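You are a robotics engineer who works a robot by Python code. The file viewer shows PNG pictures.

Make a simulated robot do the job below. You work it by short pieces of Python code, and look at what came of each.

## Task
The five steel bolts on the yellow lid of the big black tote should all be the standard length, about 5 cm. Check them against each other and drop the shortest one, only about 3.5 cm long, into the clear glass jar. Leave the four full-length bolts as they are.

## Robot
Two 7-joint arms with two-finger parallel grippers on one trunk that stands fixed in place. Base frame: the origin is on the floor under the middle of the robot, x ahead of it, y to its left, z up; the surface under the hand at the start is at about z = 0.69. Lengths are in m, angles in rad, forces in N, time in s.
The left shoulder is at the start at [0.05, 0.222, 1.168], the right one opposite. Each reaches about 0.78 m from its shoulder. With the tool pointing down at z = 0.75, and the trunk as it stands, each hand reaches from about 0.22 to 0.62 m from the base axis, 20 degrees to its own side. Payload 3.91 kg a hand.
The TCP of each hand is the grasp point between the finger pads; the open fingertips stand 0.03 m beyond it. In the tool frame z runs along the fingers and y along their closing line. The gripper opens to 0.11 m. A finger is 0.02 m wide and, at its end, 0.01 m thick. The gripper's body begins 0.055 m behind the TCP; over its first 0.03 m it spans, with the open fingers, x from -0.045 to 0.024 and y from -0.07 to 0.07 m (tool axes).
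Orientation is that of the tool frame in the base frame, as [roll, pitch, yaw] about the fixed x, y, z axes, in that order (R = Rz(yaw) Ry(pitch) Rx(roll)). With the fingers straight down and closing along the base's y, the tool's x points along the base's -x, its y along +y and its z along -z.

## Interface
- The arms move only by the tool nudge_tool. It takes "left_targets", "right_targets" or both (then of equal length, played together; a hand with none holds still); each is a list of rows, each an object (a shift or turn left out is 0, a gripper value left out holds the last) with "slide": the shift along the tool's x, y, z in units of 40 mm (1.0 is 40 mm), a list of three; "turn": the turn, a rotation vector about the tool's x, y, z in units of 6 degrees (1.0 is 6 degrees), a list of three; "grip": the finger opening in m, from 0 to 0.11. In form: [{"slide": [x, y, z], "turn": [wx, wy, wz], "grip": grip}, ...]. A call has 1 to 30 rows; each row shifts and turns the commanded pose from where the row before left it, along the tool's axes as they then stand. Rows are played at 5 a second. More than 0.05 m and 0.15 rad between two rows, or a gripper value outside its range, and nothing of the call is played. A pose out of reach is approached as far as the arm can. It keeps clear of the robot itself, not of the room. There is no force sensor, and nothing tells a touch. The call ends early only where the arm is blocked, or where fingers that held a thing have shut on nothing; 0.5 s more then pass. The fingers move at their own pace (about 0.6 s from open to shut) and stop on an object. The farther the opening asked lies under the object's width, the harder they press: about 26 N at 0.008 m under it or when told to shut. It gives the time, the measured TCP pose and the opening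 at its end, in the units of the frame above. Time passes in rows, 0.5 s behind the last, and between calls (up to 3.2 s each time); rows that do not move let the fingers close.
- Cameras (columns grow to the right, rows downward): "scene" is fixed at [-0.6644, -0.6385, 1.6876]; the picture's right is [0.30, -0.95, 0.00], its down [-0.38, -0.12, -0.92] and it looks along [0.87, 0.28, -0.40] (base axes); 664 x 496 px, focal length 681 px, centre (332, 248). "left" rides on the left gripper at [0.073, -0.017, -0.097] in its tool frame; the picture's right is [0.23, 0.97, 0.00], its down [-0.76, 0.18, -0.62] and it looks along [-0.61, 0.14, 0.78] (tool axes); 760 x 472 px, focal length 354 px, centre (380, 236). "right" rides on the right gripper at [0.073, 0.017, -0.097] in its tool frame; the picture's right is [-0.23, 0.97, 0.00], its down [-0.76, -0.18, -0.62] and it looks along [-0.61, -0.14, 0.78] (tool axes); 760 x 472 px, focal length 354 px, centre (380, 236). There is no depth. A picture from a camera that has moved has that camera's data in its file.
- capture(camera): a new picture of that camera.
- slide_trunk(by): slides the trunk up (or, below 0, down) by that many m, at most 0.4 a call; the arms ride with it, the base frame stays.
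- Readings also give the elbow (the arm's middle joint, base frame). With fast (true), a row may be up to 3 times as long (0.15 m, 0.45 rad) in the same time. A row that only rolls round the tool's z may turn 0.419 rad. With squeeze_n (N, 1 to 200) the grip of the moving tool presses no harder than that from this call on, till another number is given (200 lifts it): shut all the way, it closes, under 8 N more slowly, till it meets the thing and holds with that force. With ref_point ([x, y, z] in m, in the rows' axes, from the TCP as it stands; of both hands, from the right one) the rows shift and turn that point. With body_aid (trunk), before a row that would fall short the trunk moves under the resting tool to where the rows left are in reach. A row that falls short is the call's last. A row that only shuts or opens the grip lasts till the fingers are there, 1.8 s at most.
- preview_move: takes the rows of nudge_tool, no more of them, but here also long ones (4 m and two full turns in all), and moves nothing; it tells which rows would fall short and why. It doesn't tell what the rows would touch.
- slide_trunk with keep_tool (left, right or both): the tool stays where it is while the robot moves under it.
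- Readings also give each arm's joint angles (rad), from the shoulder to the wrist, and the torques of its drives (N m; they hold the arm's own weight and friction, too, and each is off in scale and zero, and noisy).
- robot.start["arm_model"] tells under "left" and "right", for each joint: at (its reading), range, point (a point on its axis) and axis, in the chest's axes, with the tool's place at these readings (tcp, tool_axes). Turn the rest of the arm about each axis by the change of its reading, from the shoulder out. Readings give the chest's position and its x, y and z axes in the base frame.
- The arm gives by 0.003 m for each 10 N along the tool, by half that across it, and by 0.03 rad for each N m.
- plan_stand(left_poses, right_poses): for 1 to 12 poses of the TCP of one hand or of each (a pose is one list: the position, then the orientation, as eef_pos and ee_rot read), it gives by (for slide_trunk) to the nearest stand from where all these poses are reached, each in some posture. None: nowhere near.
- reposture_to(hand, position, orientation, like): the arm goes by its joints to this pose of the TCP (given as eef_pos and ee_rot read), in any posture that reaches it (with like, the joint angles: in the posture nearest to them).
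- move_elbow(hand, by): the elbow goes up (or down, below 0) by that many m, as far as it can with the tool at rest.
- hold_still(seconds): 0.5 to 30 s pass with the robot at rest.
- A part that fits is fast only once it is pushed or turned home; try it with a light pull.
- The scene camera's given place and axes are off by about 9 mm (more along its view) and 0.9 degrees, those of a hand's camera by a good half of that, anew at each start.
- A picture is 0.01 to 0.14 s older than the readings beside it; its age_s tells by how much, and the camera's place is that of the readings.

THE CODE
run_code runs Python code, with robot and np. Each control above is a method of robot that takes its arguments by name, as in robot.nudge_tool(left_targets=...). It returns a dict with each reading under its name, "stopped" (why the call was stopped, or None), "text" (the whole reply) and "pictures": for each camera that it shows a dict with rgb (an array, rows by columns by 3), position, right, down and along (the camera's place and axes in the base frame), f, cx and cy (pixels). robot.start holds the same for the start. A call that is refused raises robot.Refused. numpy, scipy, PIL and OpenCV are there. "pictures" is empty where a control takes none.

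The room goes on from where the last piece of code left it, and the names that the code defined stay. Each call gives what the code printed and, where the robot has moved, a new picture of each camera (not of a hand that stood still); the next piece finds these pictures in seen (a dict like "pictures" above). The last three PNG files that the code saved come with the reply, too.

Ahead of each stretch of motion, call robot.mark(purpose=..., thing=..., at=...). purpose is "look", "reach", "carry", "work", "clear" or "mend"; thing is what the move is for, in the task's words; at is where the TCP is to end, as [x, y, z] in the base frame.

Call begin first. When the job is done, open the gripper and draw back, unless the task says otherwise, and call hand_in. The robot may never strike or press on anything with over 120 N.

Request:
begin()

```text
The code runs in /workdir/runs/start0.
clock: 0.0
left_eef_pos: [0.2751, -0.0527, 1.3304]
left_ee_rot: [-3.14, 0.0, -3.14]
left_finger_gap: 0.11
left_joint angles: [2.379, -0.005, -1.281, 1.234, -0.82, 2.005, -1.602]
left_joint torques: [8.13, 3.96, 3.12, -2.21, -0.08, 0.05, -0.02]
left_elbow: [0.2532, 0.198, 1.3869]
right_eef_pos: [0.3128, -0.4639, 1.3302]
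right_ee_rot: [3.14, 0.001, -3.141]
right_finger_gap: 0.11
right_joint angles: [2.375, -0.091, 1.374, 1.234, 0.829, 2.011, 1.74]
right_joint torques: [8.91, -2.83, -2.89, -2.91, 0.01, 0.04, -0.06]
right_elbow: [0.2517, -0.2162, 1.3865]
trunk travel left (down, up): [-0.41, 0.072]
chest position: [0.0001, -0.0001, 1.169]
chest axes: [[1.0, 0.0, 0.0], [0.0, 1.0, 0.0], [0.0, 0.0, 1.0]]
at 0 s; pictures: scene, right, left
```

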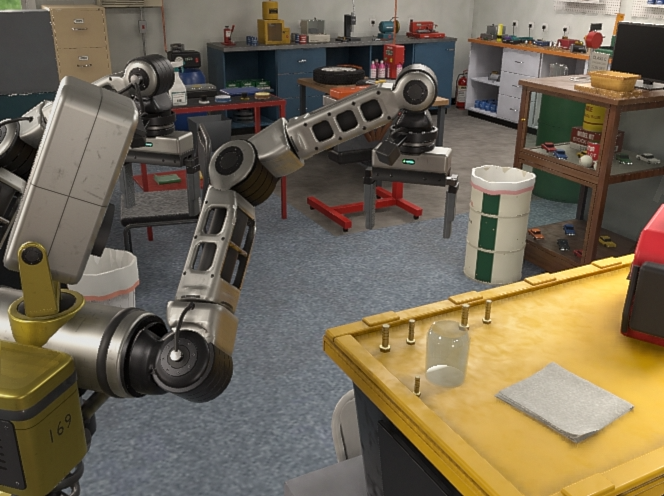

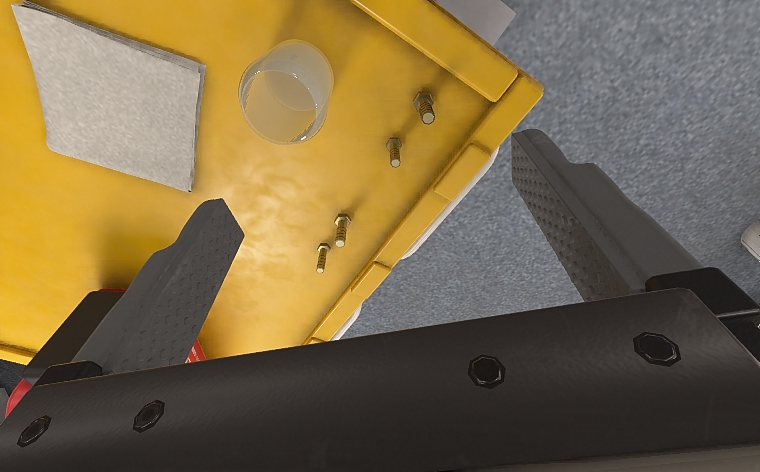

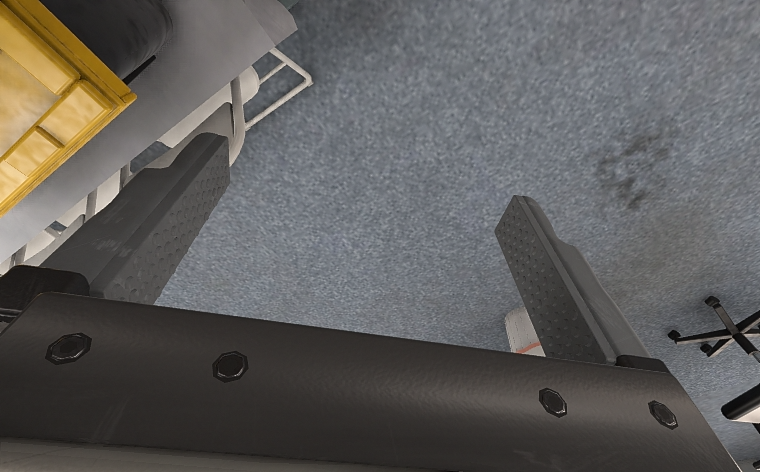

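```python
from PIL import Image
import cv2
S=robot.start
print(S.keys())
P=S['pictures']
for k,v in P.items():
    print(k,{a:b for a,b in v.items() if a!='rgb'})
def crop(pic,box,s,name):
    im=Image.fromarray(np.asarray(pic['rgb']).astype(np.uint8)).crop(box)
    im=im.resize((im.width*s,im.height*s),Image.BICUBIC); im.save(name)
crop(P['scene'],(360,280,520,410),7,'a.png')
crop(P['right'],(220,20,470,290),4,'b.png')
print(S['arm_model'])
```

```text
dict_keys(['stopped', 'text', 'clock', 'left_eef_pos', 'left_ee_rot', 'left_finger_gap', 'left_joint angles', 'left_joint torques', 'left_elbow', 'right_eef_pos', 'right_ee_rot', 'right_finger_gap', 'right_joint angles', 'right_joint torques', 'right_elbow', 'trunk travel left (down, up)', 'chest position', 'chest axes', 'pictures', 'arm_model'])
scene {'position': array([-0.6644, -0.6385,  1.6876]), 'right': array([ 0.3024, -0.9532,  0.    ]), 'down': array([-0.38  , -0.1206, -0.9171]), 'along': array([ 0.8741,  0.2774, -0.3987]), 'f': 681.4, 'cx': 332.0, 'cy': 248.0, 'age_s': 0.104}
right {'position': array([ 0.2379, -0.4457,  1.4288]), 'right': array([ 0.2283,  0.9736, -0.0026]), 'down': array([ 0.7611, -0.1768,  0.6241]), 'along': array([ 0.6071, -0.1444, -0.7813]), 'f': 353.9, 'cx': 380.0, 'cy': 236.0, 'age_s': 0.107}
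left {'position': array([ 0.2022, -0.0695,  1.428 ]), 'right': array([-0.2277,  0.9737, -0.0017]), 'down': array([0.7606, 0.1789, 0.6241]), 'along': array([ 0.608 ,  0.1408, -0.7813]), 'f': 353.9, 'cx': 380.0, 'cy': 236.0, 'age_s': 0.112}
{'left': {'at': [2.37871, -0.00593, -1.28055, 1.23412, -0.82048, 2.00469, -1.60204], 'range': [[-1.15192, 2.96706], [-0.40143, 2.56563], [-2.56563, 2.56563], [0.03491, 2.51327], [-2.86234, 2.86234], [-2.00713, 2.00713], [-3.00197, 3.00197]], 'point': [[0.05, 0.1578, 0.0], [0.05, 0.2222, 0.0], [0.1117, 0.2217, 0.0645], [0.2514, 0.2013, 0.219], [0.2686, 0.124, 0.2702], [0.2743, -0.0535, 0.3527], [0.2743, -0.0536, 0.2977]], 'axis': [[0.0, -1.0, 0.0], [-0.7228, 0.0, 0.6911], [-0.6911, 0.006, -0.7228], [0.6914, -0.2861, -0.6634], [-0.0293, 0.9064, -0.4215], [0.9995, 0.0323, -0.0001], [0.0001, 0.0013, 1.0]], 'slides': [False, False, False, False, False, False, False], 'tcp': [0.2743, -0.0538, 0.1627], 'tool_axes': [[-1.0, -0.001, 0.0001], [-0.001, 1.0, -0.0013], [-0.0001, -0.0013, -1.0]]}, 'right': {'at': [2.37592, -0.09076, 1.37305, 1.23325, 0.82921, 2.00992, 1.74097], 'range': [[-1.15192, 2.96706], [-0.40143, 2.56563], [-2.56563, 2.56563], [0.03491, 2.51327], [-2.86234, 2.86234], [-2.00713, 2.00713], [-3.00197, 3.00197]], 'point': [[0.05, -0.1578, 0.0], [0.05, -0.2222, 0.0], [0.1116, -0.2141, 0.0641], [0.2538, -0.2148, 0.2177], [0.2814, -0.2888, 0.2692], [0.3114, -0.4633, 0.3528], [0.3115, -0.4634, 0.2978]], 'axis': [[0.0, -1.0, 0.0], [0.7209, 0.0, -0.693], [0.6902, 0.0907, 0.718], [0.7192, -0.1957, -0.6667], [0.153, -0.8913, 0.4268], [0.9856, 0.1694, 0.0003], [0.0006, -0.0017, -1.0]], 'slides': [False, False, False, False, False, False, False], 'tcp': [0.3115, -0.4636, 0.1628], 'tool_axes': [[-1.0, 0.0, -0.0006], [0.0, 1.0, -0.0017], [0.0006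, -0.0017, -1.0]]}}
at 0 s; pictures: a.png, b.png
```

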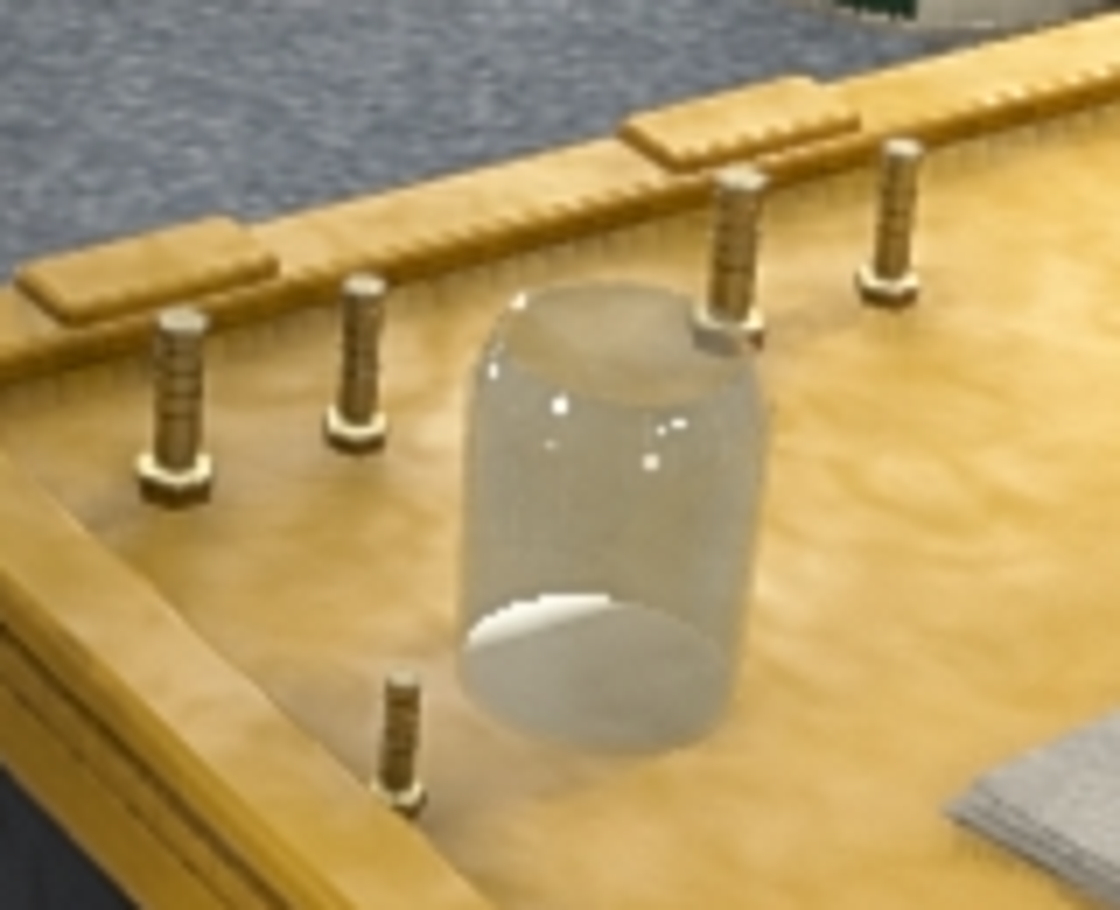

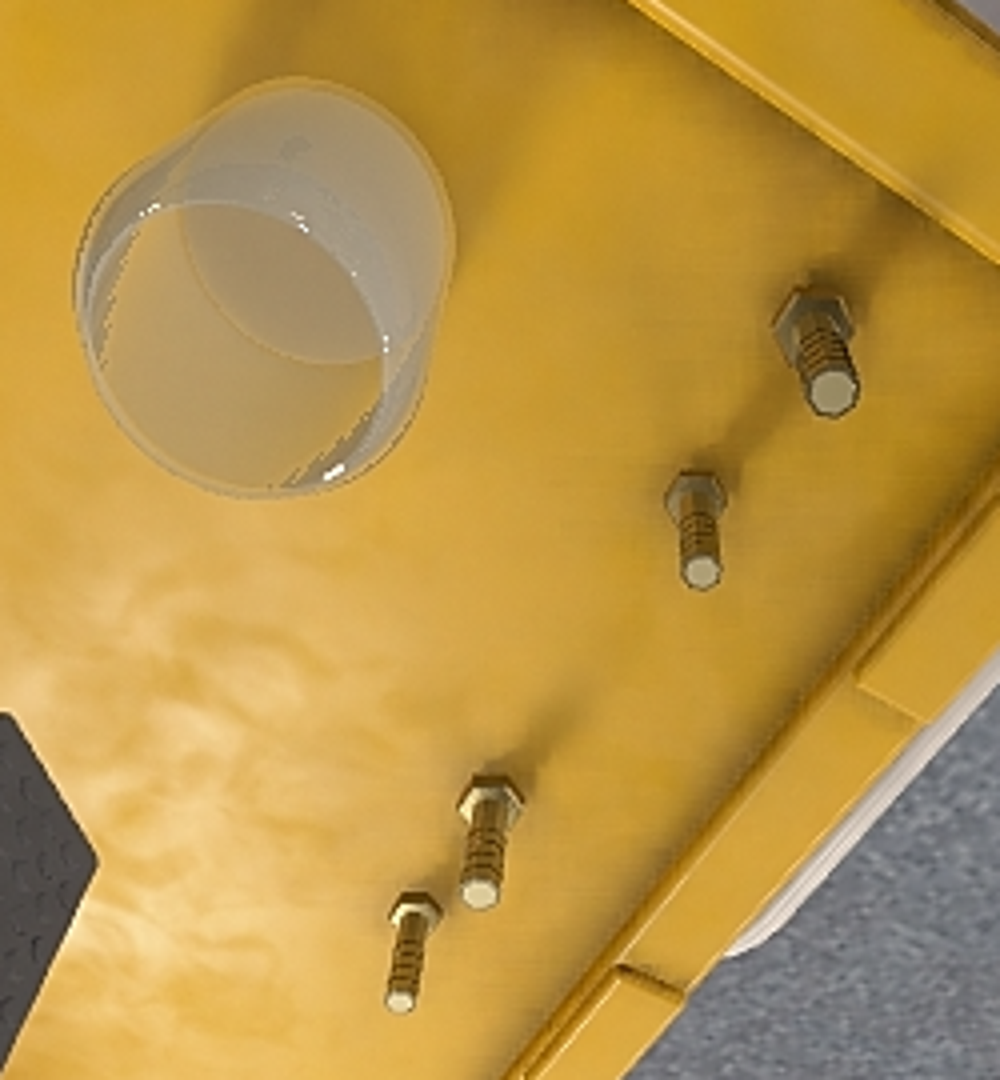

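```python
def ray(p,u,v):
    d=np.array(p['along'])+np.array(p['right'])*(u-p['cx'])/p['f']+np.array(p['down'])*(v-p['cy'])/p['f']
    return np.array(p['position']),d/np.linalg.norm(d)
def tri(rs):
    A=np.zeros((3,3));b=np.zeros(3)
    for o,d in rs:
        M=np.eye(3)-np.outer(d,d);A+=M;b+=M@o
    x=np.linalg.solve(A,b)
    return x,[round(float(np.linalg.norm(np.cross(x-o,d))),4) for o,d in rs]
def proj(p,x):
    d=np.array(x)-p['position'];z=d@p['along']
    return np.array([p['cx']+p['f']*(d@p['right'])/z,p['cy']+p['f']*(d@p['down'])/z])
def onz(r,z):
    o,d=r;return o+d*(z-o[2])/d[2]
np.set_printoptions(precision=4,suppress=True)
sc=lambda u,v:ray(P['scene'],360+u/7,280+v/7)
rc=lambda u,v:ray(P['right'],220+u/4,20+v/4)
st=dict(A=(182,321),B=(364,286),C=(741,180),D=(902,150),E=(401,680))
sb=dict(A=(175,487),B=(355,437),C=(729,337),D=(887,293),E=(400,803))
rt=dict(A=(833,392),B=(702,571),C=(481,892),D=(401,999))
rb=dict(A=(812,318),B=(695,497),C=(491,797),D=(416,908))
for k in 'ABCD':
    print(k,tri([sc(*st[k]),rc(*rt[k])]),tri([sc(*sb[k]),rc(*rb[k])]))
print('jar top',tri([sc(622,342),rc(238,345)]),'bot',tri([sc(598,675),rc(315,222)]))
print('corner',tri([ray(P['scene'],326,331),ray(P['right'],543,90),ray(P['left'],135,97)]))
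```

```text
A (array([ 0.3713, -0.42  ,  1.0792]), [0.0093, 0.0093]) (array([ 0.368 , -0.4205,  1.0321]), [0.0092, 0.0092])
B (array([ 0.4113, -0.4604,  1.0768]), [0.011, 0.011]) (array([ 0.4101, -0.4606,  1.0319]), [0.0111, 0.0111])
C (array([ 0.4935, -0.5471,  1.0857]), [0.0141, 0.0141]) (array([ 0.4938, -0.548 ,  1.0361]), [0.0139, 0.0139])
D (array([ 0.529 , -0.5859,  1.0855]), [0.0152, 0.0152]) (array([ 0.5298, -0.5865,  1.0394]), [0.0151, 0.0151])
jar top (array([ 0.3103, -0.5386,  1.1326]), [0.0115, 0.0115]) bot (array([ 0.3102, -0.5395,  1.0402]), [0.0115, 0.0115])
corner (array([ 0.3835, -0.2994,  1.0383]), [0.0052, 0.0062, 0.0035])
at 0 s; pictures: none, as the robot has not moved
```

```python
from scipy.optimize import least_squares
from scipy.spatial.transform import Rotation as Ro
def adj(p,x):
    q=dict(p);R=Ro.from_rotvec(x[3:6]).as_matrix()
    q['position']=p['position']+x[:3]
    for k in('right','down','along'):q[k]=R@p[k]
    return q
spx=lambda uv:np.array([360+uv[0]/7,280+uv[1]/7]); rpx=lambda uv:np.array([220+uv[0]/4,20+uv[1]/4])
def res(x):
    s=adj(P['scene'],x[:6]);r=adj(P['right'],x[6:12]);l=adj(P['left'],x[12:18])
    z0=x[18];out=[]
    for i,k in enumerate('ABCDE'):
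        X,Y,H=x[19+3*i:22+3*i]
        out+=list((proj(s,[X,Y,z0+H])-spx(st[k]))/.5)+list((proj(s,[X,Y,z0+.003])-spx(sb[k]))/.7)
        if k!='E': out+=list((proj(r,[X,Y,z0+H])-rpx(rt[k]))/.5)+list((proj(r,[X,Y,z0+.004])-rpx(rb[k]))/1)
    c=x[34:37]
    out+=list((proj(s,c)-[326,331])/2)+list((proj(r,c)-[543,90])/2)+list((proj(l,c)-[135,97])/2)
    X,Y,H=x[37:40]
    out+=list((proj(s,[X,Y,z0+H])-spx((622,342)))/1)+list((proj(s,[X,Y,z0+.002])-spx((598,675)))/1)
    out+=list((proj(r,[X,Y,z0+H])-rpx((238,345)))/2)+list((proj(r,[X,Y,z0+.002])-rpx((315,222)))/2)
    out+=list(x[:3]/.009)+list(x[3:6]/.012)+list(x[6:9]/.004)+list(x[9:12]/.007)+list(x[12:15]/.004)+list(x[15:18]/.007)
    return np.array(out)
x0=np.r_[np.zeros(18),1.03,.37,-.42,.05,.41,-.46,.05,.49,-.55,.05,.53,-.59,.05,.25,-.52,.035,.38,-.3,1.04,.31,-.54,.1]
o=least_squares(res,x0);x=o.x
print(o.cost);print(x[:18].reshape(3,6));print(x[18]);print(x[19:].reshape(-1,3));print(res(x))
print(np.sqrt(np.diag(np.linalg.inv(o.jac.T@o.jac)))[18:])
crop(P['scene'],(310,240,664,496),3,'a.png')
crop(P['scene'],(395,360,445,410),18,'b.png')
```

```text
10.930611851103771
[[-0.0071 -0.0052  0.0035 -0.0068 -0.0151  0.0005]
 [-0.0006  0.0054 -0.0043  0.0089  0.0008  0.0006]
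 [ 0.002  -0.0044  0.0036 -0.0075 -0.0043 -0.0009]]
1.0497664239067506
[[ 0.362  -0.4219  0.0524]
 [ 0.4016 -0.4606  0.0482]
 [ 0.4872 -0.5454  0.0509]
 [ 0.5261 -0.5842  0.0476]
 [ 0.2448 -0.5019  0.0361]
 [ 0.3797 -0.3019  1.0543]
 [ 0.3107 -0.5372  0.094 ]]
[ 0.1983 -0.455  -0.0806  0.4747  0.0654 -0.6126 -0.0285  1.2181  0.2865
 -0.0756  0.0377  0.3049  0.0937 -0.1097  0.196   0.1541  0.2501 -0.2693
 -0.5144 -0.1916 -0.2936 -0.2978  0.3514  0.4349  0.1901 -0.4582 -0.1058
 -0.133  -0.1161 -0.4315  0.2132  0.4078  0.7298  0.0514 -1.0338 -0.0728
 -0.8891  1.2915  0.2525  0.2409 -0.6209  0.3897  0.2144  0.2736 -0.6176
  0.7994 -0.2535  0.4766  0.2502  0.1749 -0.7842 -0.5734  0.3891 -0.5645
 -1.2622  0.0447 -0.1574  1.3445 -1.0667  1.2654  0.1206  0.0869  0.506
 -1.0897  0.8938 -1.0761 -0.6086 -0.1328]
[0.0057 0.0042 0.0039 0.0014 0.0046 0.0041 0.0013 0.0055 0.0045 0.0013
 0.006  0.0048 0.0013 0.0044 0.004  0.0016 0.0045 0.004  0.0063 0.0041
 0.0042 0.0024]
at 0 s; pictures: a.png, b.png
```

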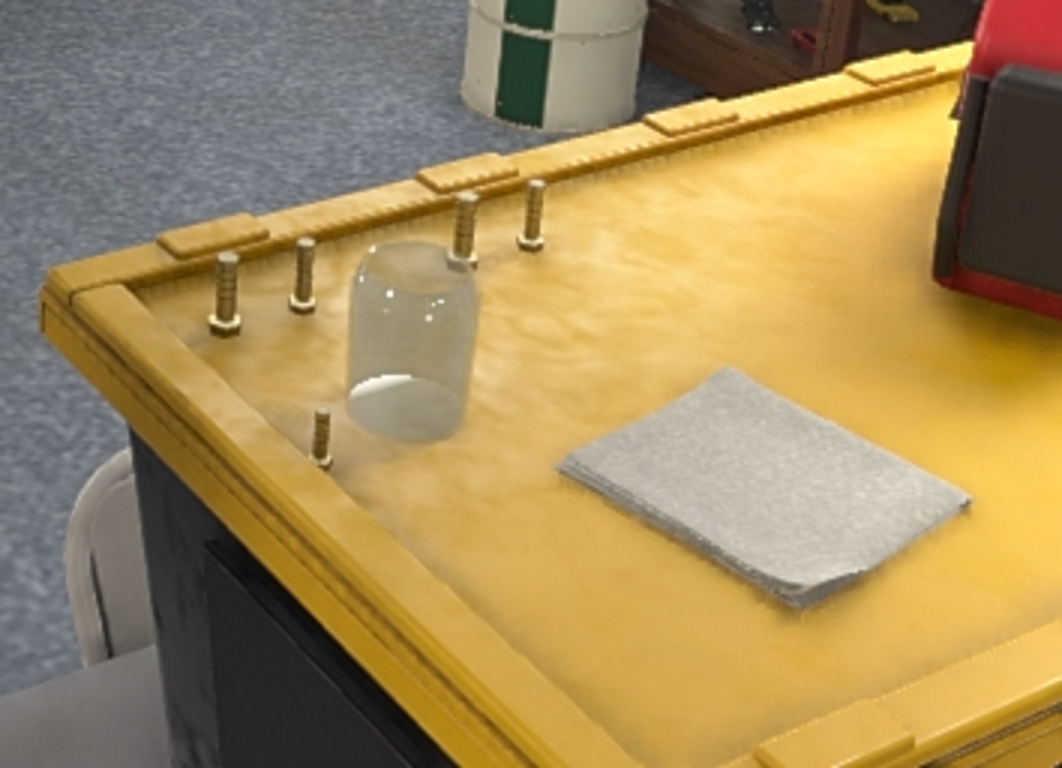

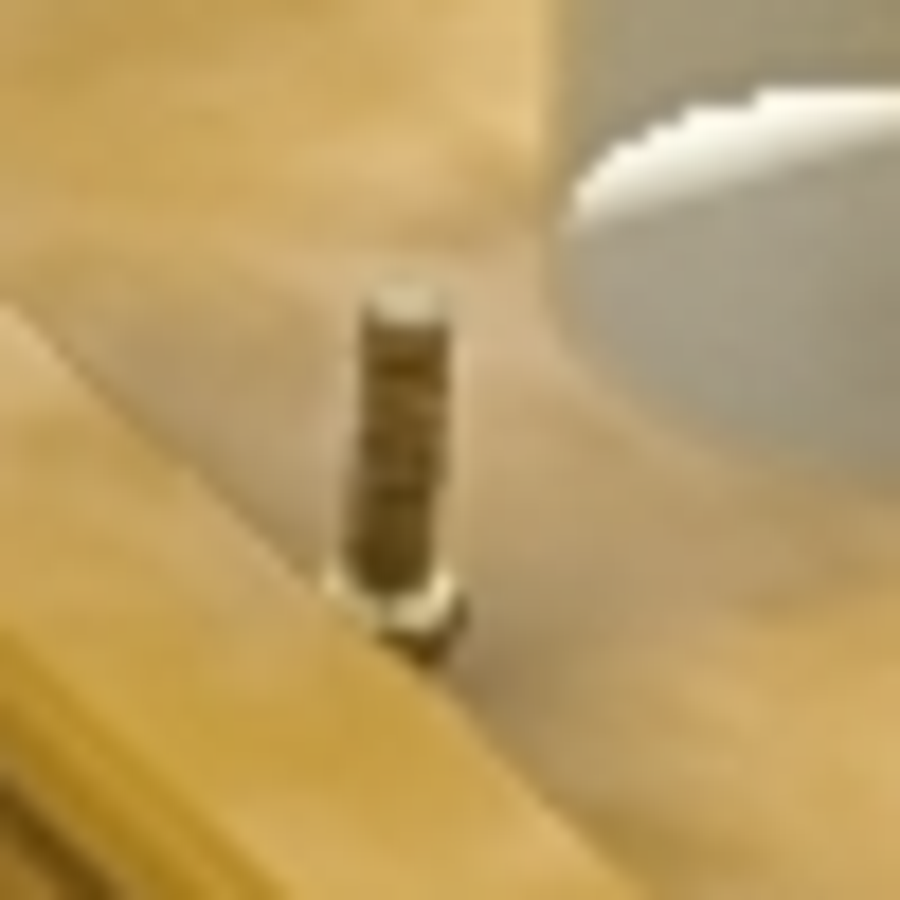

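```python
s1=adj(P['scene'],x[:6]);r1=adj(P['right'],x[6:12]);z0=x[18]
for z in (z0+.008,z0+.014):
    print([onz(ray(s1,310+u/3,240+v/3),z) for u,v in [(125,287),(330,472),(630,755)]])
    print([onz(ray(r1,u,v),z) for u,v in [(352,0),(494,101)]])
print('jar mouth',[onz(ray(r1,*rpx(uv)),z0+.094) for uv in [(90,320),(387,370),(215,203),(265,490)]])
print('jar body',[onz(ray(s1,*spx(uv)),z0) for uv in [(458,670),(738,680)]])
def Rof(e):return Ro.from_euler('xyz',e).as_matrix()
def toolR(yaw,tilt):
    return Ro.from_euler('z',yaw,degrees=True).as_matrix()@Ro.from_euler('y',-tilt,degrees=True).as_matrix()@np.diag([-1.,1,-1])
def rows_from(p,R,poses,grips=None):
    rows=[]
    for i,(q,Q) in enumerate(poses):
        r={'slide':(R.T@(q-p)/.04).tolist(),'turn':(Ro.from_matrix(R.T@Q).as_rotvec()/np.radians(6)).tolist()}
        if grips is not None:r['grip']=float(grips[i])
        rows.append(r);p,R=q,Q
    return rows
def line(p,R,q,Q,n):
    w=Ro.from_matrix(R.T@Q).as_rotvec()
    ts=np.linspace(0,1,n+1)[1:];ts=.35*ts+.65*(3*ts**2-2*ts**3)
    return [(p+(q-p)*t,R@Ro.from_rotvec(w*t).as_matrix()) for t in ts]
cur=lambda r:(np.array(r['right_eef_pos']),Rof(r['right_ee_rot']))
Rg=toolR(-38,12);print(Rg)
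E=np.array([.2448,-.5019,z0])
tip=E+[0,0,.014]
pg=tip-.03*Rg[:,2]
pre=pg-.085*Rg[:,2]
print(pg,pre)
p,R=cur(S)
poses=line(p,R,pre,Rg,9)
print(robot.preview_move(right_targets=rows_from(p,R,poses+line(pre,Rg,pg,Rg,4)+line(pg,Rg,pg+[0,0,.12],Rg,4)+line(pg+[0,0,.12],Rg,np.array([.306,-.533,1.2]),Rg,4)))['text'])
```

```text
[array([ 0.3828, -0.3538,  1.0578]), array([ 0.2322, -0.5098,  1.0578]), array([ 0.0671, -0.6731,  1.0578])]
[array([ 0.2619, -0.4687,  1.0578]), array([ 0.3775, -0.3518,  1.0578])]
[array([ 0.3728, -0.3566,  1.0638]), array([ 0.2236, -0.511 ,  1.0638]), array([ 0.0601, -0.6728,  1.0638])]
[array([ 0.2615, -0.4683,  1.0638]), array([ 0.3752, -0.3532,  1.0638])]
jar mouth [array([ 0.299 , -0.5624,  1.1438]), array([ 0.3214, -0.5098,  1.1438]), array([ 0.2849, -0.5303,  1.1438]), array([ 0.3393, -0.543 ,  1.1438])]
jar body [array([ 0.3077, -0.505 ,  1.0498]), array([ 0.325 , -0.5697,  1.0498])]
[[-0.7708  0.6157  0.1638]
 [ 0.6022  0.788  -0.128 ]
 [-0.2079  0.     -0.9781]]
[ 0.2399 -0.4981  1.0931] [ 0.226  -0.4872  1.1763]
every row is in reach
at 0 s; pictures: scene
```

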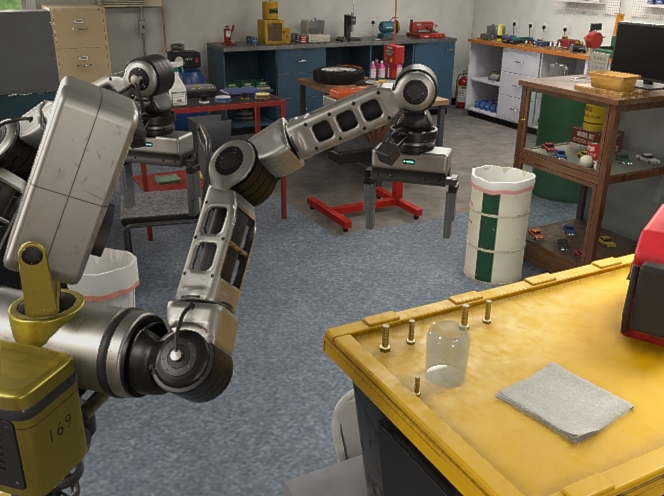

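```python
Rg=toolR(-44,10)
tip=E+[0,0,.017]
pg=tip-.03*Rg[:,2]
pre=pg-.07*Rg[:,2]
p,R=cur(S)
n=9
poses=line(p,R,pre,Rg,n)
robot.mark(purpose="reach",thing="the shortest bolt",at=pg.tolist())
r=robot.nudge_tool(right_targets=rows_from(p,R,poses,np.linspace(.11,.04,n+1)[1:]))
print(r['text'],pre)
```

```text
clock: 2.2
left_eef_pos: [0.275, -0.0528, 1.3305]
left_ee_rot: [-3.14, 0.0, -3.14]
left_finger_gap: 0.11
left_joint angles: [2.379, -0.007, -1.281, 1.232, -0.82, 2.005, -1.602]
left_joint torques: [7.76, 4.16, 3.11, -2.22, -0.08, 0.02, -0.01]
left_elbow: [0.2532, 0.198, 1.3869]
right_eef_pos: [0.23, -0.4922, 1.1678]
right_ee_rot: [-3.138, 0.179, 2.371]
right_finger_gap: 0.0399
right_joint angles: [2.213, -0.176, 1.375, 2.019, 1.031, 1.47, 2.002]
right_joint torques: [7.34, -1.69, -3.37, -3.44, 0.25, -0.07, -0.05]
right_elbow: [0.2852, -0.1872, 1.3497]
right joints allow a turn about the tool's z of: [1.222, -5.585]
trunk travel left (down, up): [-0.41, 0.072]
chest position: [-0.0, -0.0002, 1.1687]
chest axes: [[1.0, 0.0, 0.0001], [0.0, 1.0, 0.0001], [-0.0001, -0.0001, 1.0]] [ 0.2323 -0.4898  1.1652]
at 2 s; pictures: scene, right
```

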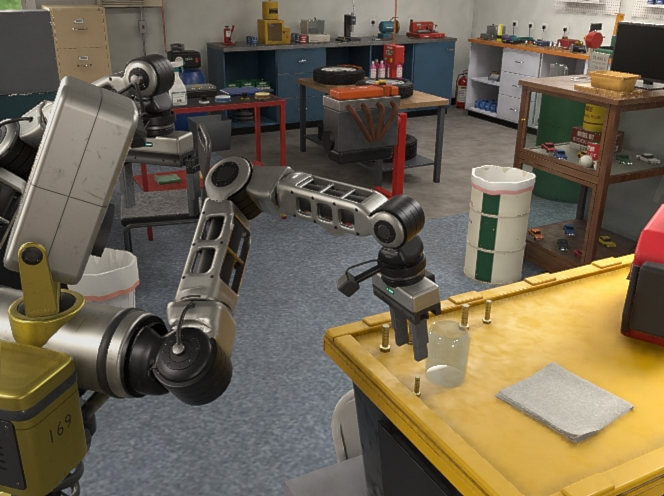

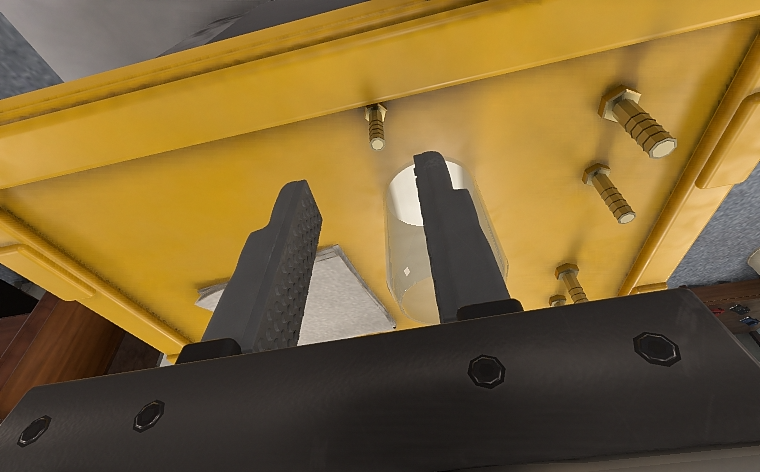

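```python
Q=dict(seen)
print({a:b for a,b in Q['right'].items() if a!='rgb'})
c=robot.capture(camera='right');print(c['text']);print({a:b for a,b in c['pictures']['right'].items() if a!='rgb'})
crop(Q['right'],(260,80,520,330),4,'a.png')
crop(Q['right'],(520,70,720,320),4,'b.png')
crop(Q['scene'],(360,280,520,410),7,'c.png')
```

```text
{'position': array([ 0.1765, -0.4148,  1.25  ]), 'right': array([0.8383, 0.544 , 0.0379]), 'down': array([ 0.3364, -0.5705,  0.7493]), 'along': array([ 0.4293, -0.6153, -0.6612]), 'f': 353.9, 'cx': 380.0, 'cy': 236.0, 'age_s': 0.093}
taken
{'position': array([ 0.1765, -0.4148,  1.25  ]), 'right': array([0.8383, 0.544 , 0.0379]), 'down': array([ 0.3364, -0.5705,  0.7493]), 'along': array([ 0.4293, -0.6153, -0.6612]), 'f': 353.9, 'cx': 380.0, 'cy': 236.0, 'age_s': 0.093}
at 2 s; pictures: a.png, b.png, c.png
```

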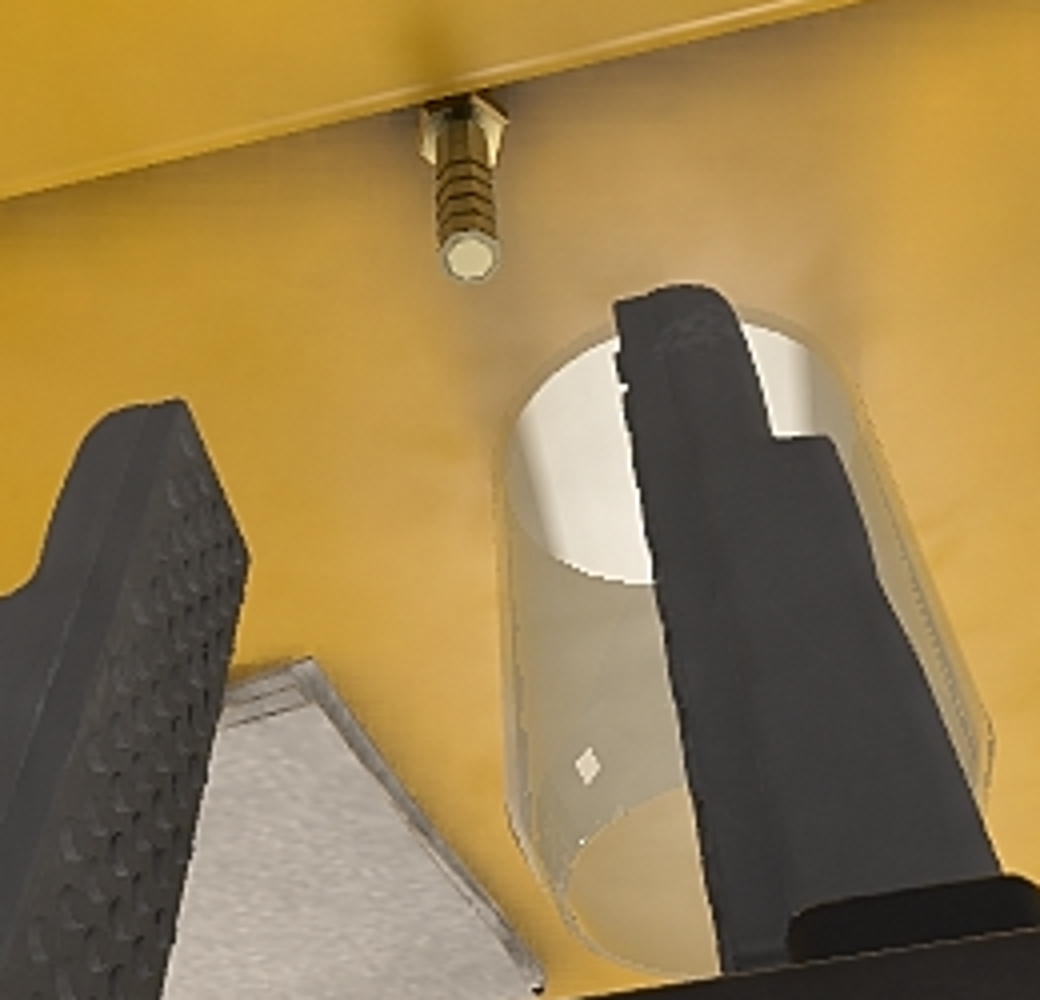

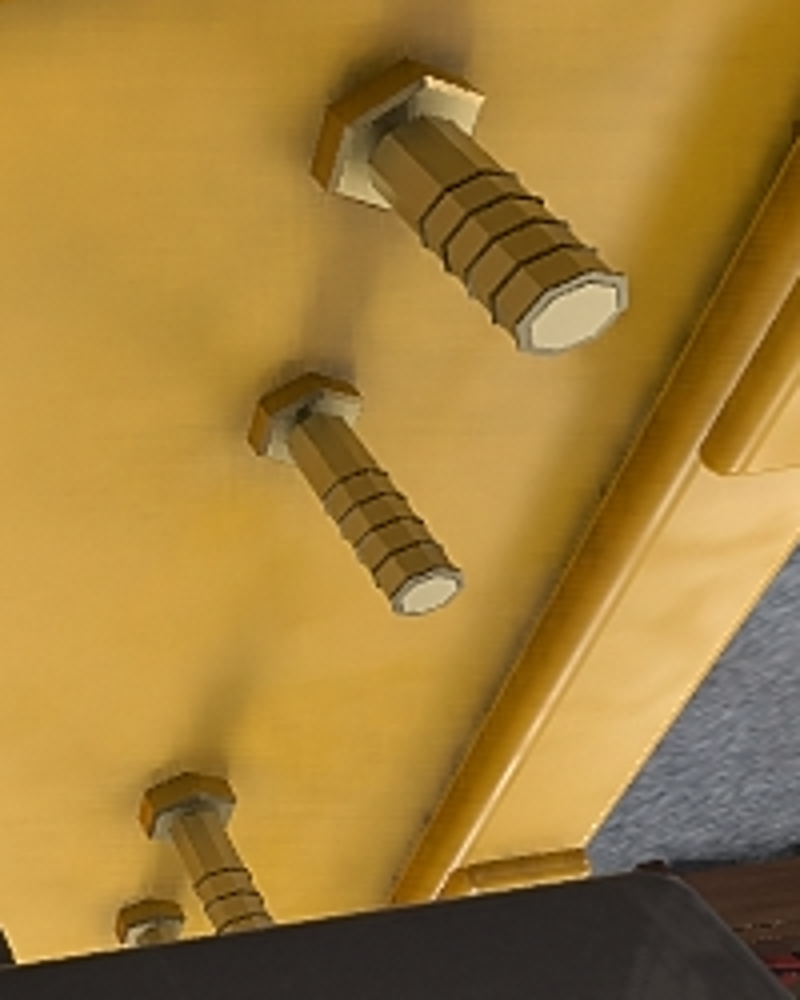

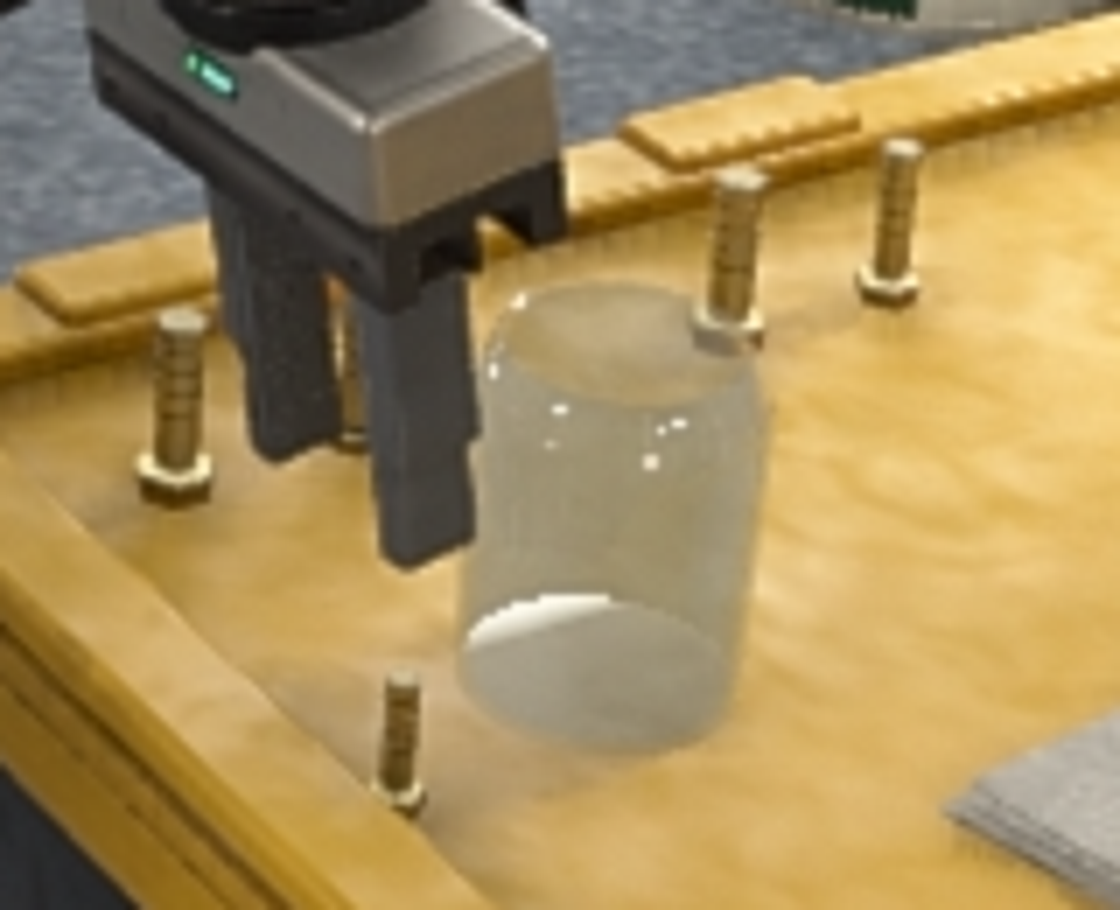

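```python
def adjc(p,x):
    B=np.c_[p['right'],p['down'],p['along']]
    return adj(p,np.r_[B@x[:3],B@x[3:6]])
pa=lambda u,v:np.array([260+u/4,80+v/4]);pb=lambda u,v:np.array([520+u/4,70+v/4])
r_pre=r
p0,R0=cur(S);p1,R1=cur(r_pre)
qt=dict(A=pb(573,314),B=pb(428,592),E=pa(470,257))
qb=dict(A=pb(400,134),B=pb(305,417),C=pb(188,805),E=pa(463,122))
def projk(p,X,k):
    uv=proj(p,X);c=np.array([p['cx'],p['cy']]);d=(uv-c)/p['f']
    return c+p['f']*d*(1+k*(d@d))
extra=[]
def res2(x):
    s=adj(P['scene'],x[:6]);a=adjc(P['right'],x[6:12]);b=adjc(Q['right'],x[6:12])
    w,L,k=x[12:15];z0=x[15];out=[]
    def ob(cam,X,uv,sg):out.extend((projk(cam,X,0 if cam is s else k)-uv)/sg)
    for i,n in enumerate('ABCDE'):
        X,Y,H=x[16+3*i:19+3*i];T=[X,Y,z0+H];B=[X,Y,z0+.07*H]
        ob(s,T,spx(st[n]),.4);ob(s,B,spx(sb[n]),.8)
        if n in rt:ob(a,T,rpx(rt[n]),.6);ob(a,B,rpx(rb[n]),1.2)
        if n in qt:ob(b,T,qt[n],.7)
        if n in qb:ob(b,B,qb[n],1.3)
    X,Y,H=x[31:34]
    ob(s,[X,Y,z0+H],spx((622,342)),1);ob(s,[X,Y,z0+.002],spx((598,675)),1)
    ob(a,[X,Y,z0+H],rpx((238,345)),2);ob(a,[X,Y,z0+.002],rpx((315,222)),2)
    for t,uv in [((w,-.02,L),pa(183,400)),((-w,-.02,L),pa(249,557)),((w,.02,L),pa(613,303))]:ob(b,p1+R1@t,uv,1.5)
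    for t,uv in [((w,-.055,L),(222,198)),((-w,-.055,L),(244,234)),((w,.055,L),(512,134)),((-w,.055,L),(513,181))]:ob(a,p0+R0@t,np.array(uv),1.5)
    ob(s,p1+R1@[0,-.029,.029],spx((438,556)),1);ob(s,p1+R1@[0,.02,.03],spx((306,450)),1)
    for pic,fn,uv,sg in extra: ob(s if pic is None else adjc(pic,x[6:12]),fn(x),np.array(uv),sg)
    out+=list(x[:3]/.009)+list(x[3:6]/.012)+list(x[6:9]/.004)+list(x[9:12]/.008)+[(w-.01)/.001,(L-.03)/.001,k/.02]
    return np.array(out)
y0=np.r_[x[:6],np.zeros(6),.01,.03,0,x[18:34],x[37:40]]
o=least_squares(res2,y0);y=o.x
print(o.cost,y[:12].reshape(2,6),y[12:16],y[16:].reshape(-1,3),res2(y),sep='\n')
print(np.sqrt(np.diag(np.linalg.inv(o.jac.T@o.jac)))[15:])
```

```text
23.65284552210882
[[-0.0027 -0.0088 -0.0013 -0.0079 -0.0161  0.0008]
 [ 0.0049 -0.0001  0.0122  0.005   0.0035  0.0046]]
[ 0.0096  0.029  -0.0083  1.0447]
[[ 0.3706 -0.425   0.0503]
 [ 0.4096 -0.4642  0.0472]
 [ 0.4952 -0.5491  0.0503]
 [ 0.5339 -0.5879  0.0471]
 [ 0.2488 -0.506   0.0376]
 [ 0.3184 -0.5408  0.0934]]
[-0.1123  0.5537 -0.2106 -0.7387  0.2595 -0.7627  0.3119  1.5218  0.3338
  0.361  -1.0212 -0.0155  0.4138  0.2404  0.0727 -0.3765 -0.3112 -0.4977
  0.0819  0.1128  0.4852  0.0486 -0.0186  0.0791  0.1172 -0.0822 -0.5181
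 -0.7299 -0.3967 -0.1961  0.3098  0.4636 -0.1491 -0.4202 -0.0023 -0.1669
 -0.1905 -0.4145 -0.2749 -0.291   0.1891  0.3231  0.7393 -0.0056 -1.115
  1.17    0.3516 -0.0359 -0.2544 -0.0535  0.1168  0.2653 -0.7465  0.3872
 -0.5006  0.3129  0.1629  0.3079  0.4217  1.029   0.4661  1.7071 -1.0004
  2.0906  0.1881 -1.9326  0.5537 -0.7754 -0.1031 -1.2506 -0.5512 -0.8875
 -0.2199 -0.7621  0.4785 -0.0285 -0.3015 -0.9797 -0.148  -0.6617 -1.3405
  0.069   1.2375 -0.0198  3.0571  0.6257  0.4339  0.5809 -0.4365 -0.9884
 -0.415 ]
[0.0014 0.0012 0.0008 0.0008 0.0015 0.001  0.0008 0.0023 0.0015 0.0012
 0.0027 0.0018 0.0013 0.0006 0.0008 0.001  0.0015 0.0012 0.002 ]
at 2 s; pictures: none, as the robot has not moved
```

```python
def res3(z,drop=False):
    f0=353.9
    P['right']['f']=Q['right']['f']=f0*(1+z[-1])
    rr=res2(z[:-1])
    P['right']['f']=Q['right']['f']=f0
    if drop: rr[58:72]*=.2
    return np.r_[rr,z[-1]/.03]
for drop in (False,True):
    o=least_squares(res3,np.r_[y,0],args=(drop,));z=o.x
    print(o.cost,z[:12].reshape(2,6),z[12:16],z[-1],z[16:34].reshape(-1,3),sep='\n')
s2=adj(P['scene'],y[:6]);a2=adjc(P['right'],y[6:12]);b2=adjc(Q['right'],y[6:12])
E=np.r_[y[28:30],y[15]]
nrm=np.array([-.711,.703,0])
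for h in (.004,.008,.012,.016,.02):
    zz=y[15]+h
    print(h,[round((onz(rr,zz)-E)@nrm,4) for rr in (ray(s2,310+330/3,240+472/3),ray(s2,310+125/3,240+287/3),ray(a2,*rpx((630,3))),ray(b2,*pa(470,92)),ray(b2,*pa(0,201)))])
```

```text
23.437727152551364
[[-0.0014 -0.0092 -0.0015 -0.0074 -0.0155  0.001 ]
 [ 0.005   0.0001  0.0115  0.0062  0.0032  0.0047]]
[ 0.0096  0.029  -0.009   1.0444]
0.005153836135320221
[[ 0.3707 -0.425   0.0503]
 [ 0.4096 -0.4644  0.0473]
 [ 0.4949 -0.549   0.0504]
 [ 0.5337 -0.5878  0.047 ]
 [ 0.2489 -0.5061  0.0377]
 [ 0.3185 -0.5408  0.0934]]
11.803385168611387
[[-0.0051 -0.0077 -0.0026 -0.0055 -0.018  -0.0017]
 [ 0.0053  0.0004  0.006   0.0045  0.002   0.0058]]
[0.0099 0.0296 0.0135 1.0453]
0.013133127799546646
[[ 0.3708 -0.4248  0.0505]
 [ 0.4097 -0.4643  0.0474]
 [ 0.4952 -0.5494  0.0505]
 [ 0.5341 -0.5883  0.047 ]
 [ 0.2486 -0.5055  0.0373]
 [ 0.3184 -0.5407  0.0931]]
0.004 [np.float64(-0.0015), np.float64(0.0012), np.float64(0.0068), np.float64(0.0049), np.float64(0.0047)]
0.008 [np.float64(0.002), np.float64(0.0047), np.float64(0.0072), np.float64(0.007), np.float64(0.0068)]
0.012 [np.float64(0.0055), np.float64(0.0081), np.float64(0.0077), np.float64(0.009), np.float64(0.0089)]
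0.016 [np.float64(0.009), np.float64(0.0116), np.float64(0.0081), np.float64(0.0111), np.float64(0.011)]
0.02 [np.float64(0.0124), np.float64(0.015), np.float64(0.0085), np.float64(0.0132), np.float64(0.013)]
at 2 s; pictures: none, as the robot has not moved
```

```python
E=np.array([.2487,-.5058,1.045])
Rg=toolR(-44,10)
pg=E+[0,0,.028]-.020*Rg[:,2]
p,R=cur(r)
robot.mark(purpose="reach",thing="the shortest bolt",at=pg.tolist())
n=6
r=robot.nudge_tool(right_targets=rows_from(p,R,line(p,R,pg,Rg,n),np.linspace(.04,.028,n+1)[1:]))
print(r['text'],pg)
```

```text
clock: 4.0
left_eef_pos: [0.2751, -0.0527, 1.3304]
left_ee_rot: [-3.14, 0.0, -3.14]
left_finger_gap: 0.11
left_joint angles: [2.379, -0.007, -1.281, 1.232, -0.82, 2.005, -1.602]
left_joint torques: [7.93, 3.63, 3.22, -2.23, -0.09, 0.05, -0.02]
left_elbow: [0.2532, 0.198, 1.3869]
right_eef_pos: [0.2466, -0.5015, 1.0921]
right_ee_rot: [3.138, 0.169, 2.375]
right_finger_gap: 0.027
right_joint angles: [2.105, -0.12, 1.546, 2.087, 1.22, 1.33, 1.948]
right_joint torques: [8.9, -1.64, -4.23, -2.78, 0.1, 0.08, -0.02]
right_elbow: [0.3059, -0.2048, 1.3179]
right joints allow a turn about the tool's z of: [1.047, -5.76]
trunk travel left (down, up): [-0.41, 0.072]
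chest position: [0.0001, -0.0001, 1.1685]
chest axes: [[1.0, 0.0, 0.0], [0.0, 1.0, 0.0], [0.0, 0.0, 1.0]] [ 0.2462 -0.5034  1.0927]
at 4 s; pictures: scene, right
```

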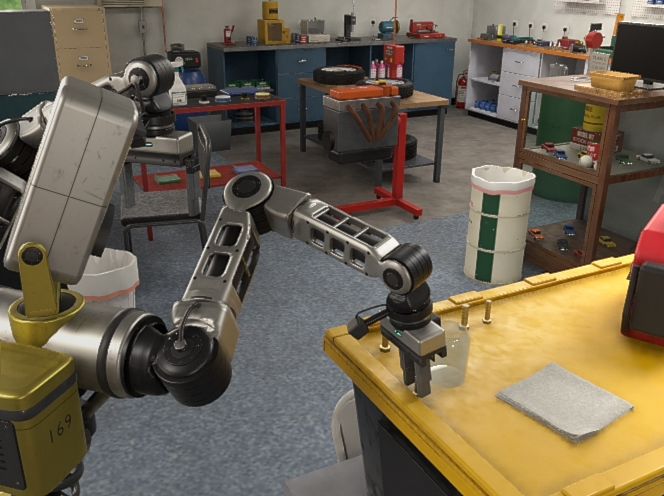

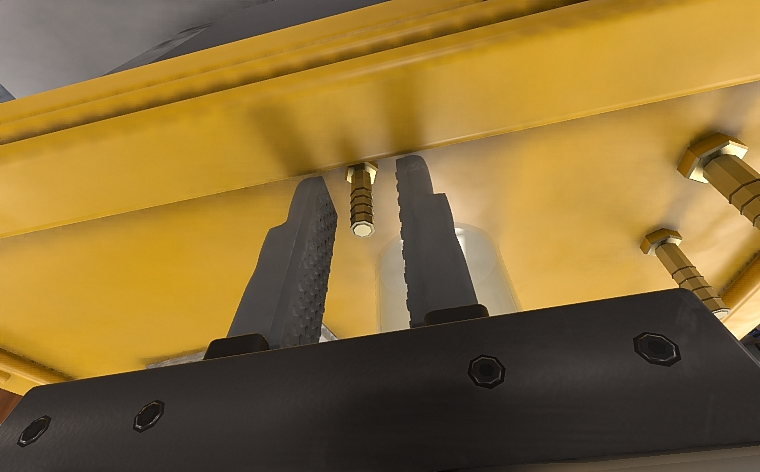

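```python
Q3=dict(seen);p3,R3=cur(r)
b3=adjc(Q3['right'],y[6:12])
T,e=tri([ray(b3,362.5,229.5),ray(b2,*qt['E']),ray(s2,*spx(st['E']))])
print(T,e,R3.T@(T-p3))
crop(Q3['right'],(280,130,460,290),6,'a.png')
crop(Q3['scene'],(380,310,490,410),9,'b.png')
```

```text
[ 0.2481 -0.5057  1.0823] [0.0009, 0.0007, 0.0002] [-0.0022 -0.002   0.0103]
at 4 s; pictures: a.png, b.png
```

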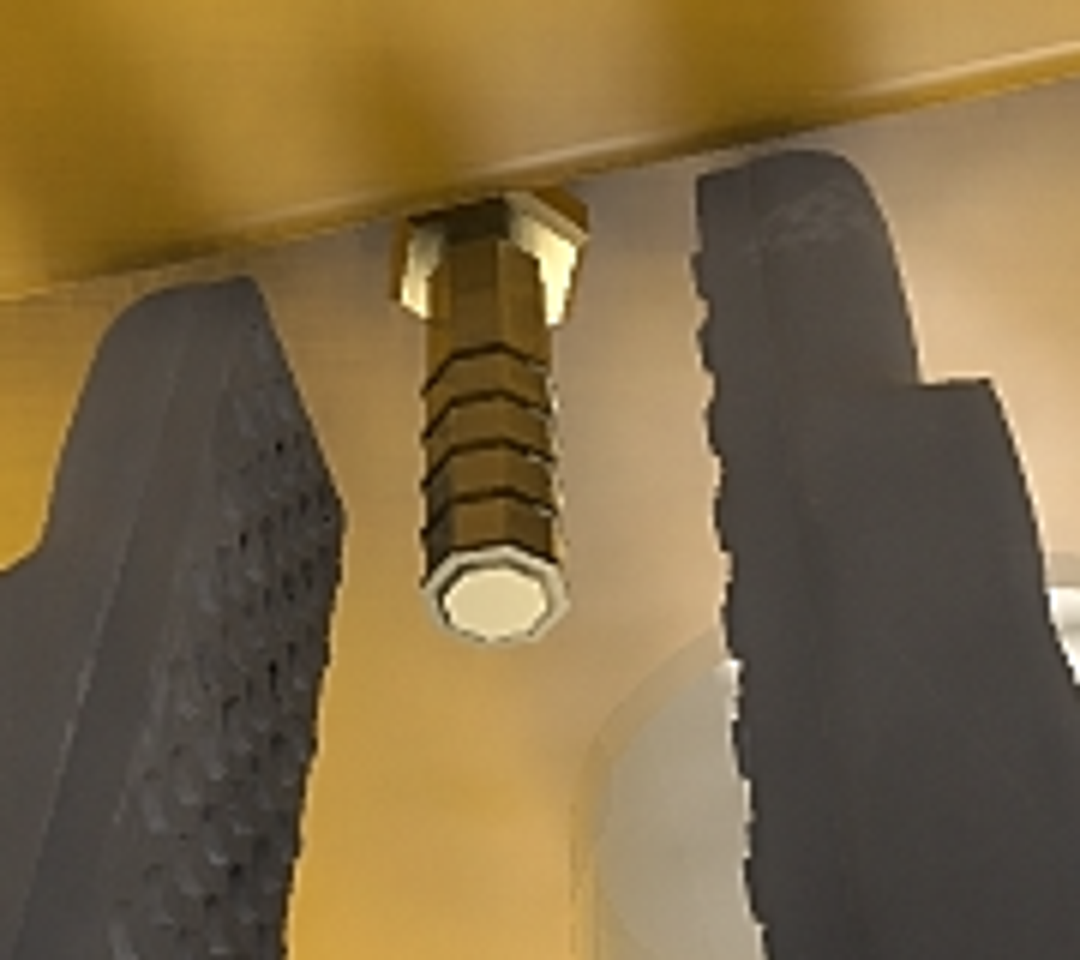

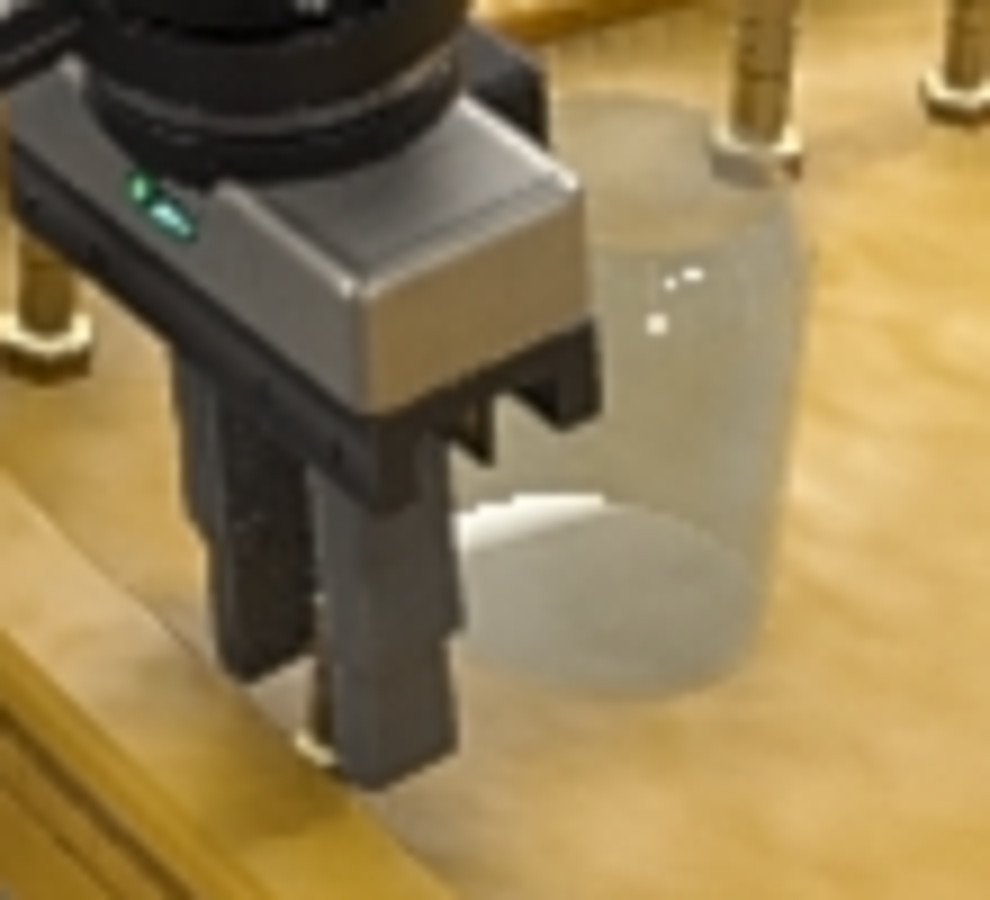

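```python
robot.mark(purpose="reach",thing="the shortest bolt",at=pg.tolist())
r=robot.nudge_tool(right_targets=[{'grip':0.0}],squeeze_n=15)
print(r['text'])
```

```text
clock: 5.2
left_eef_pos: [0.2751, -0.0527, 1.3304]
left_ee_rot: [-3.14, 0.0, -3.14]
left_finger_gap: 0.11
left_joint angles: [2.379, -0.007, -1.281, 1.232, -0.82, 2.005, -1.602]
left_joint torques: [7.92, 4.12, 3.17, -2.41, -0.08, 0.05, -0.01]
left_elbow: [0.2532, 0.198, 1.3869]
right_eef_pos: [0.2463, -0.5013, 1.0921]
right_ee_rot: [3.141, 0.175, 2.376]
right_finger_gap: 0.0062
right_joint angles: [2.105, -0.124, 1.545, 2.093, 1.225, 1.326, 1.944]
right_joint torques: [8.59, -2.43, -4.09, -2.29, 0.24, -0.1, -0.1]
right_elbow: [0.308, -0.207, 1.3218]
right joints allow a turn about the tool's z of: [1.047, -5.76]
trunk travel left (down, up): [-0.41, 0.072]
chest position: [0.0001, -0.0001, 1.1685]
chest axes: [[1.0, 0.0, 0.0], [0.0, 1.0, 0.0], [0.0, 0.0, 1.0]]
at 5 s; pictures: scene, right
```

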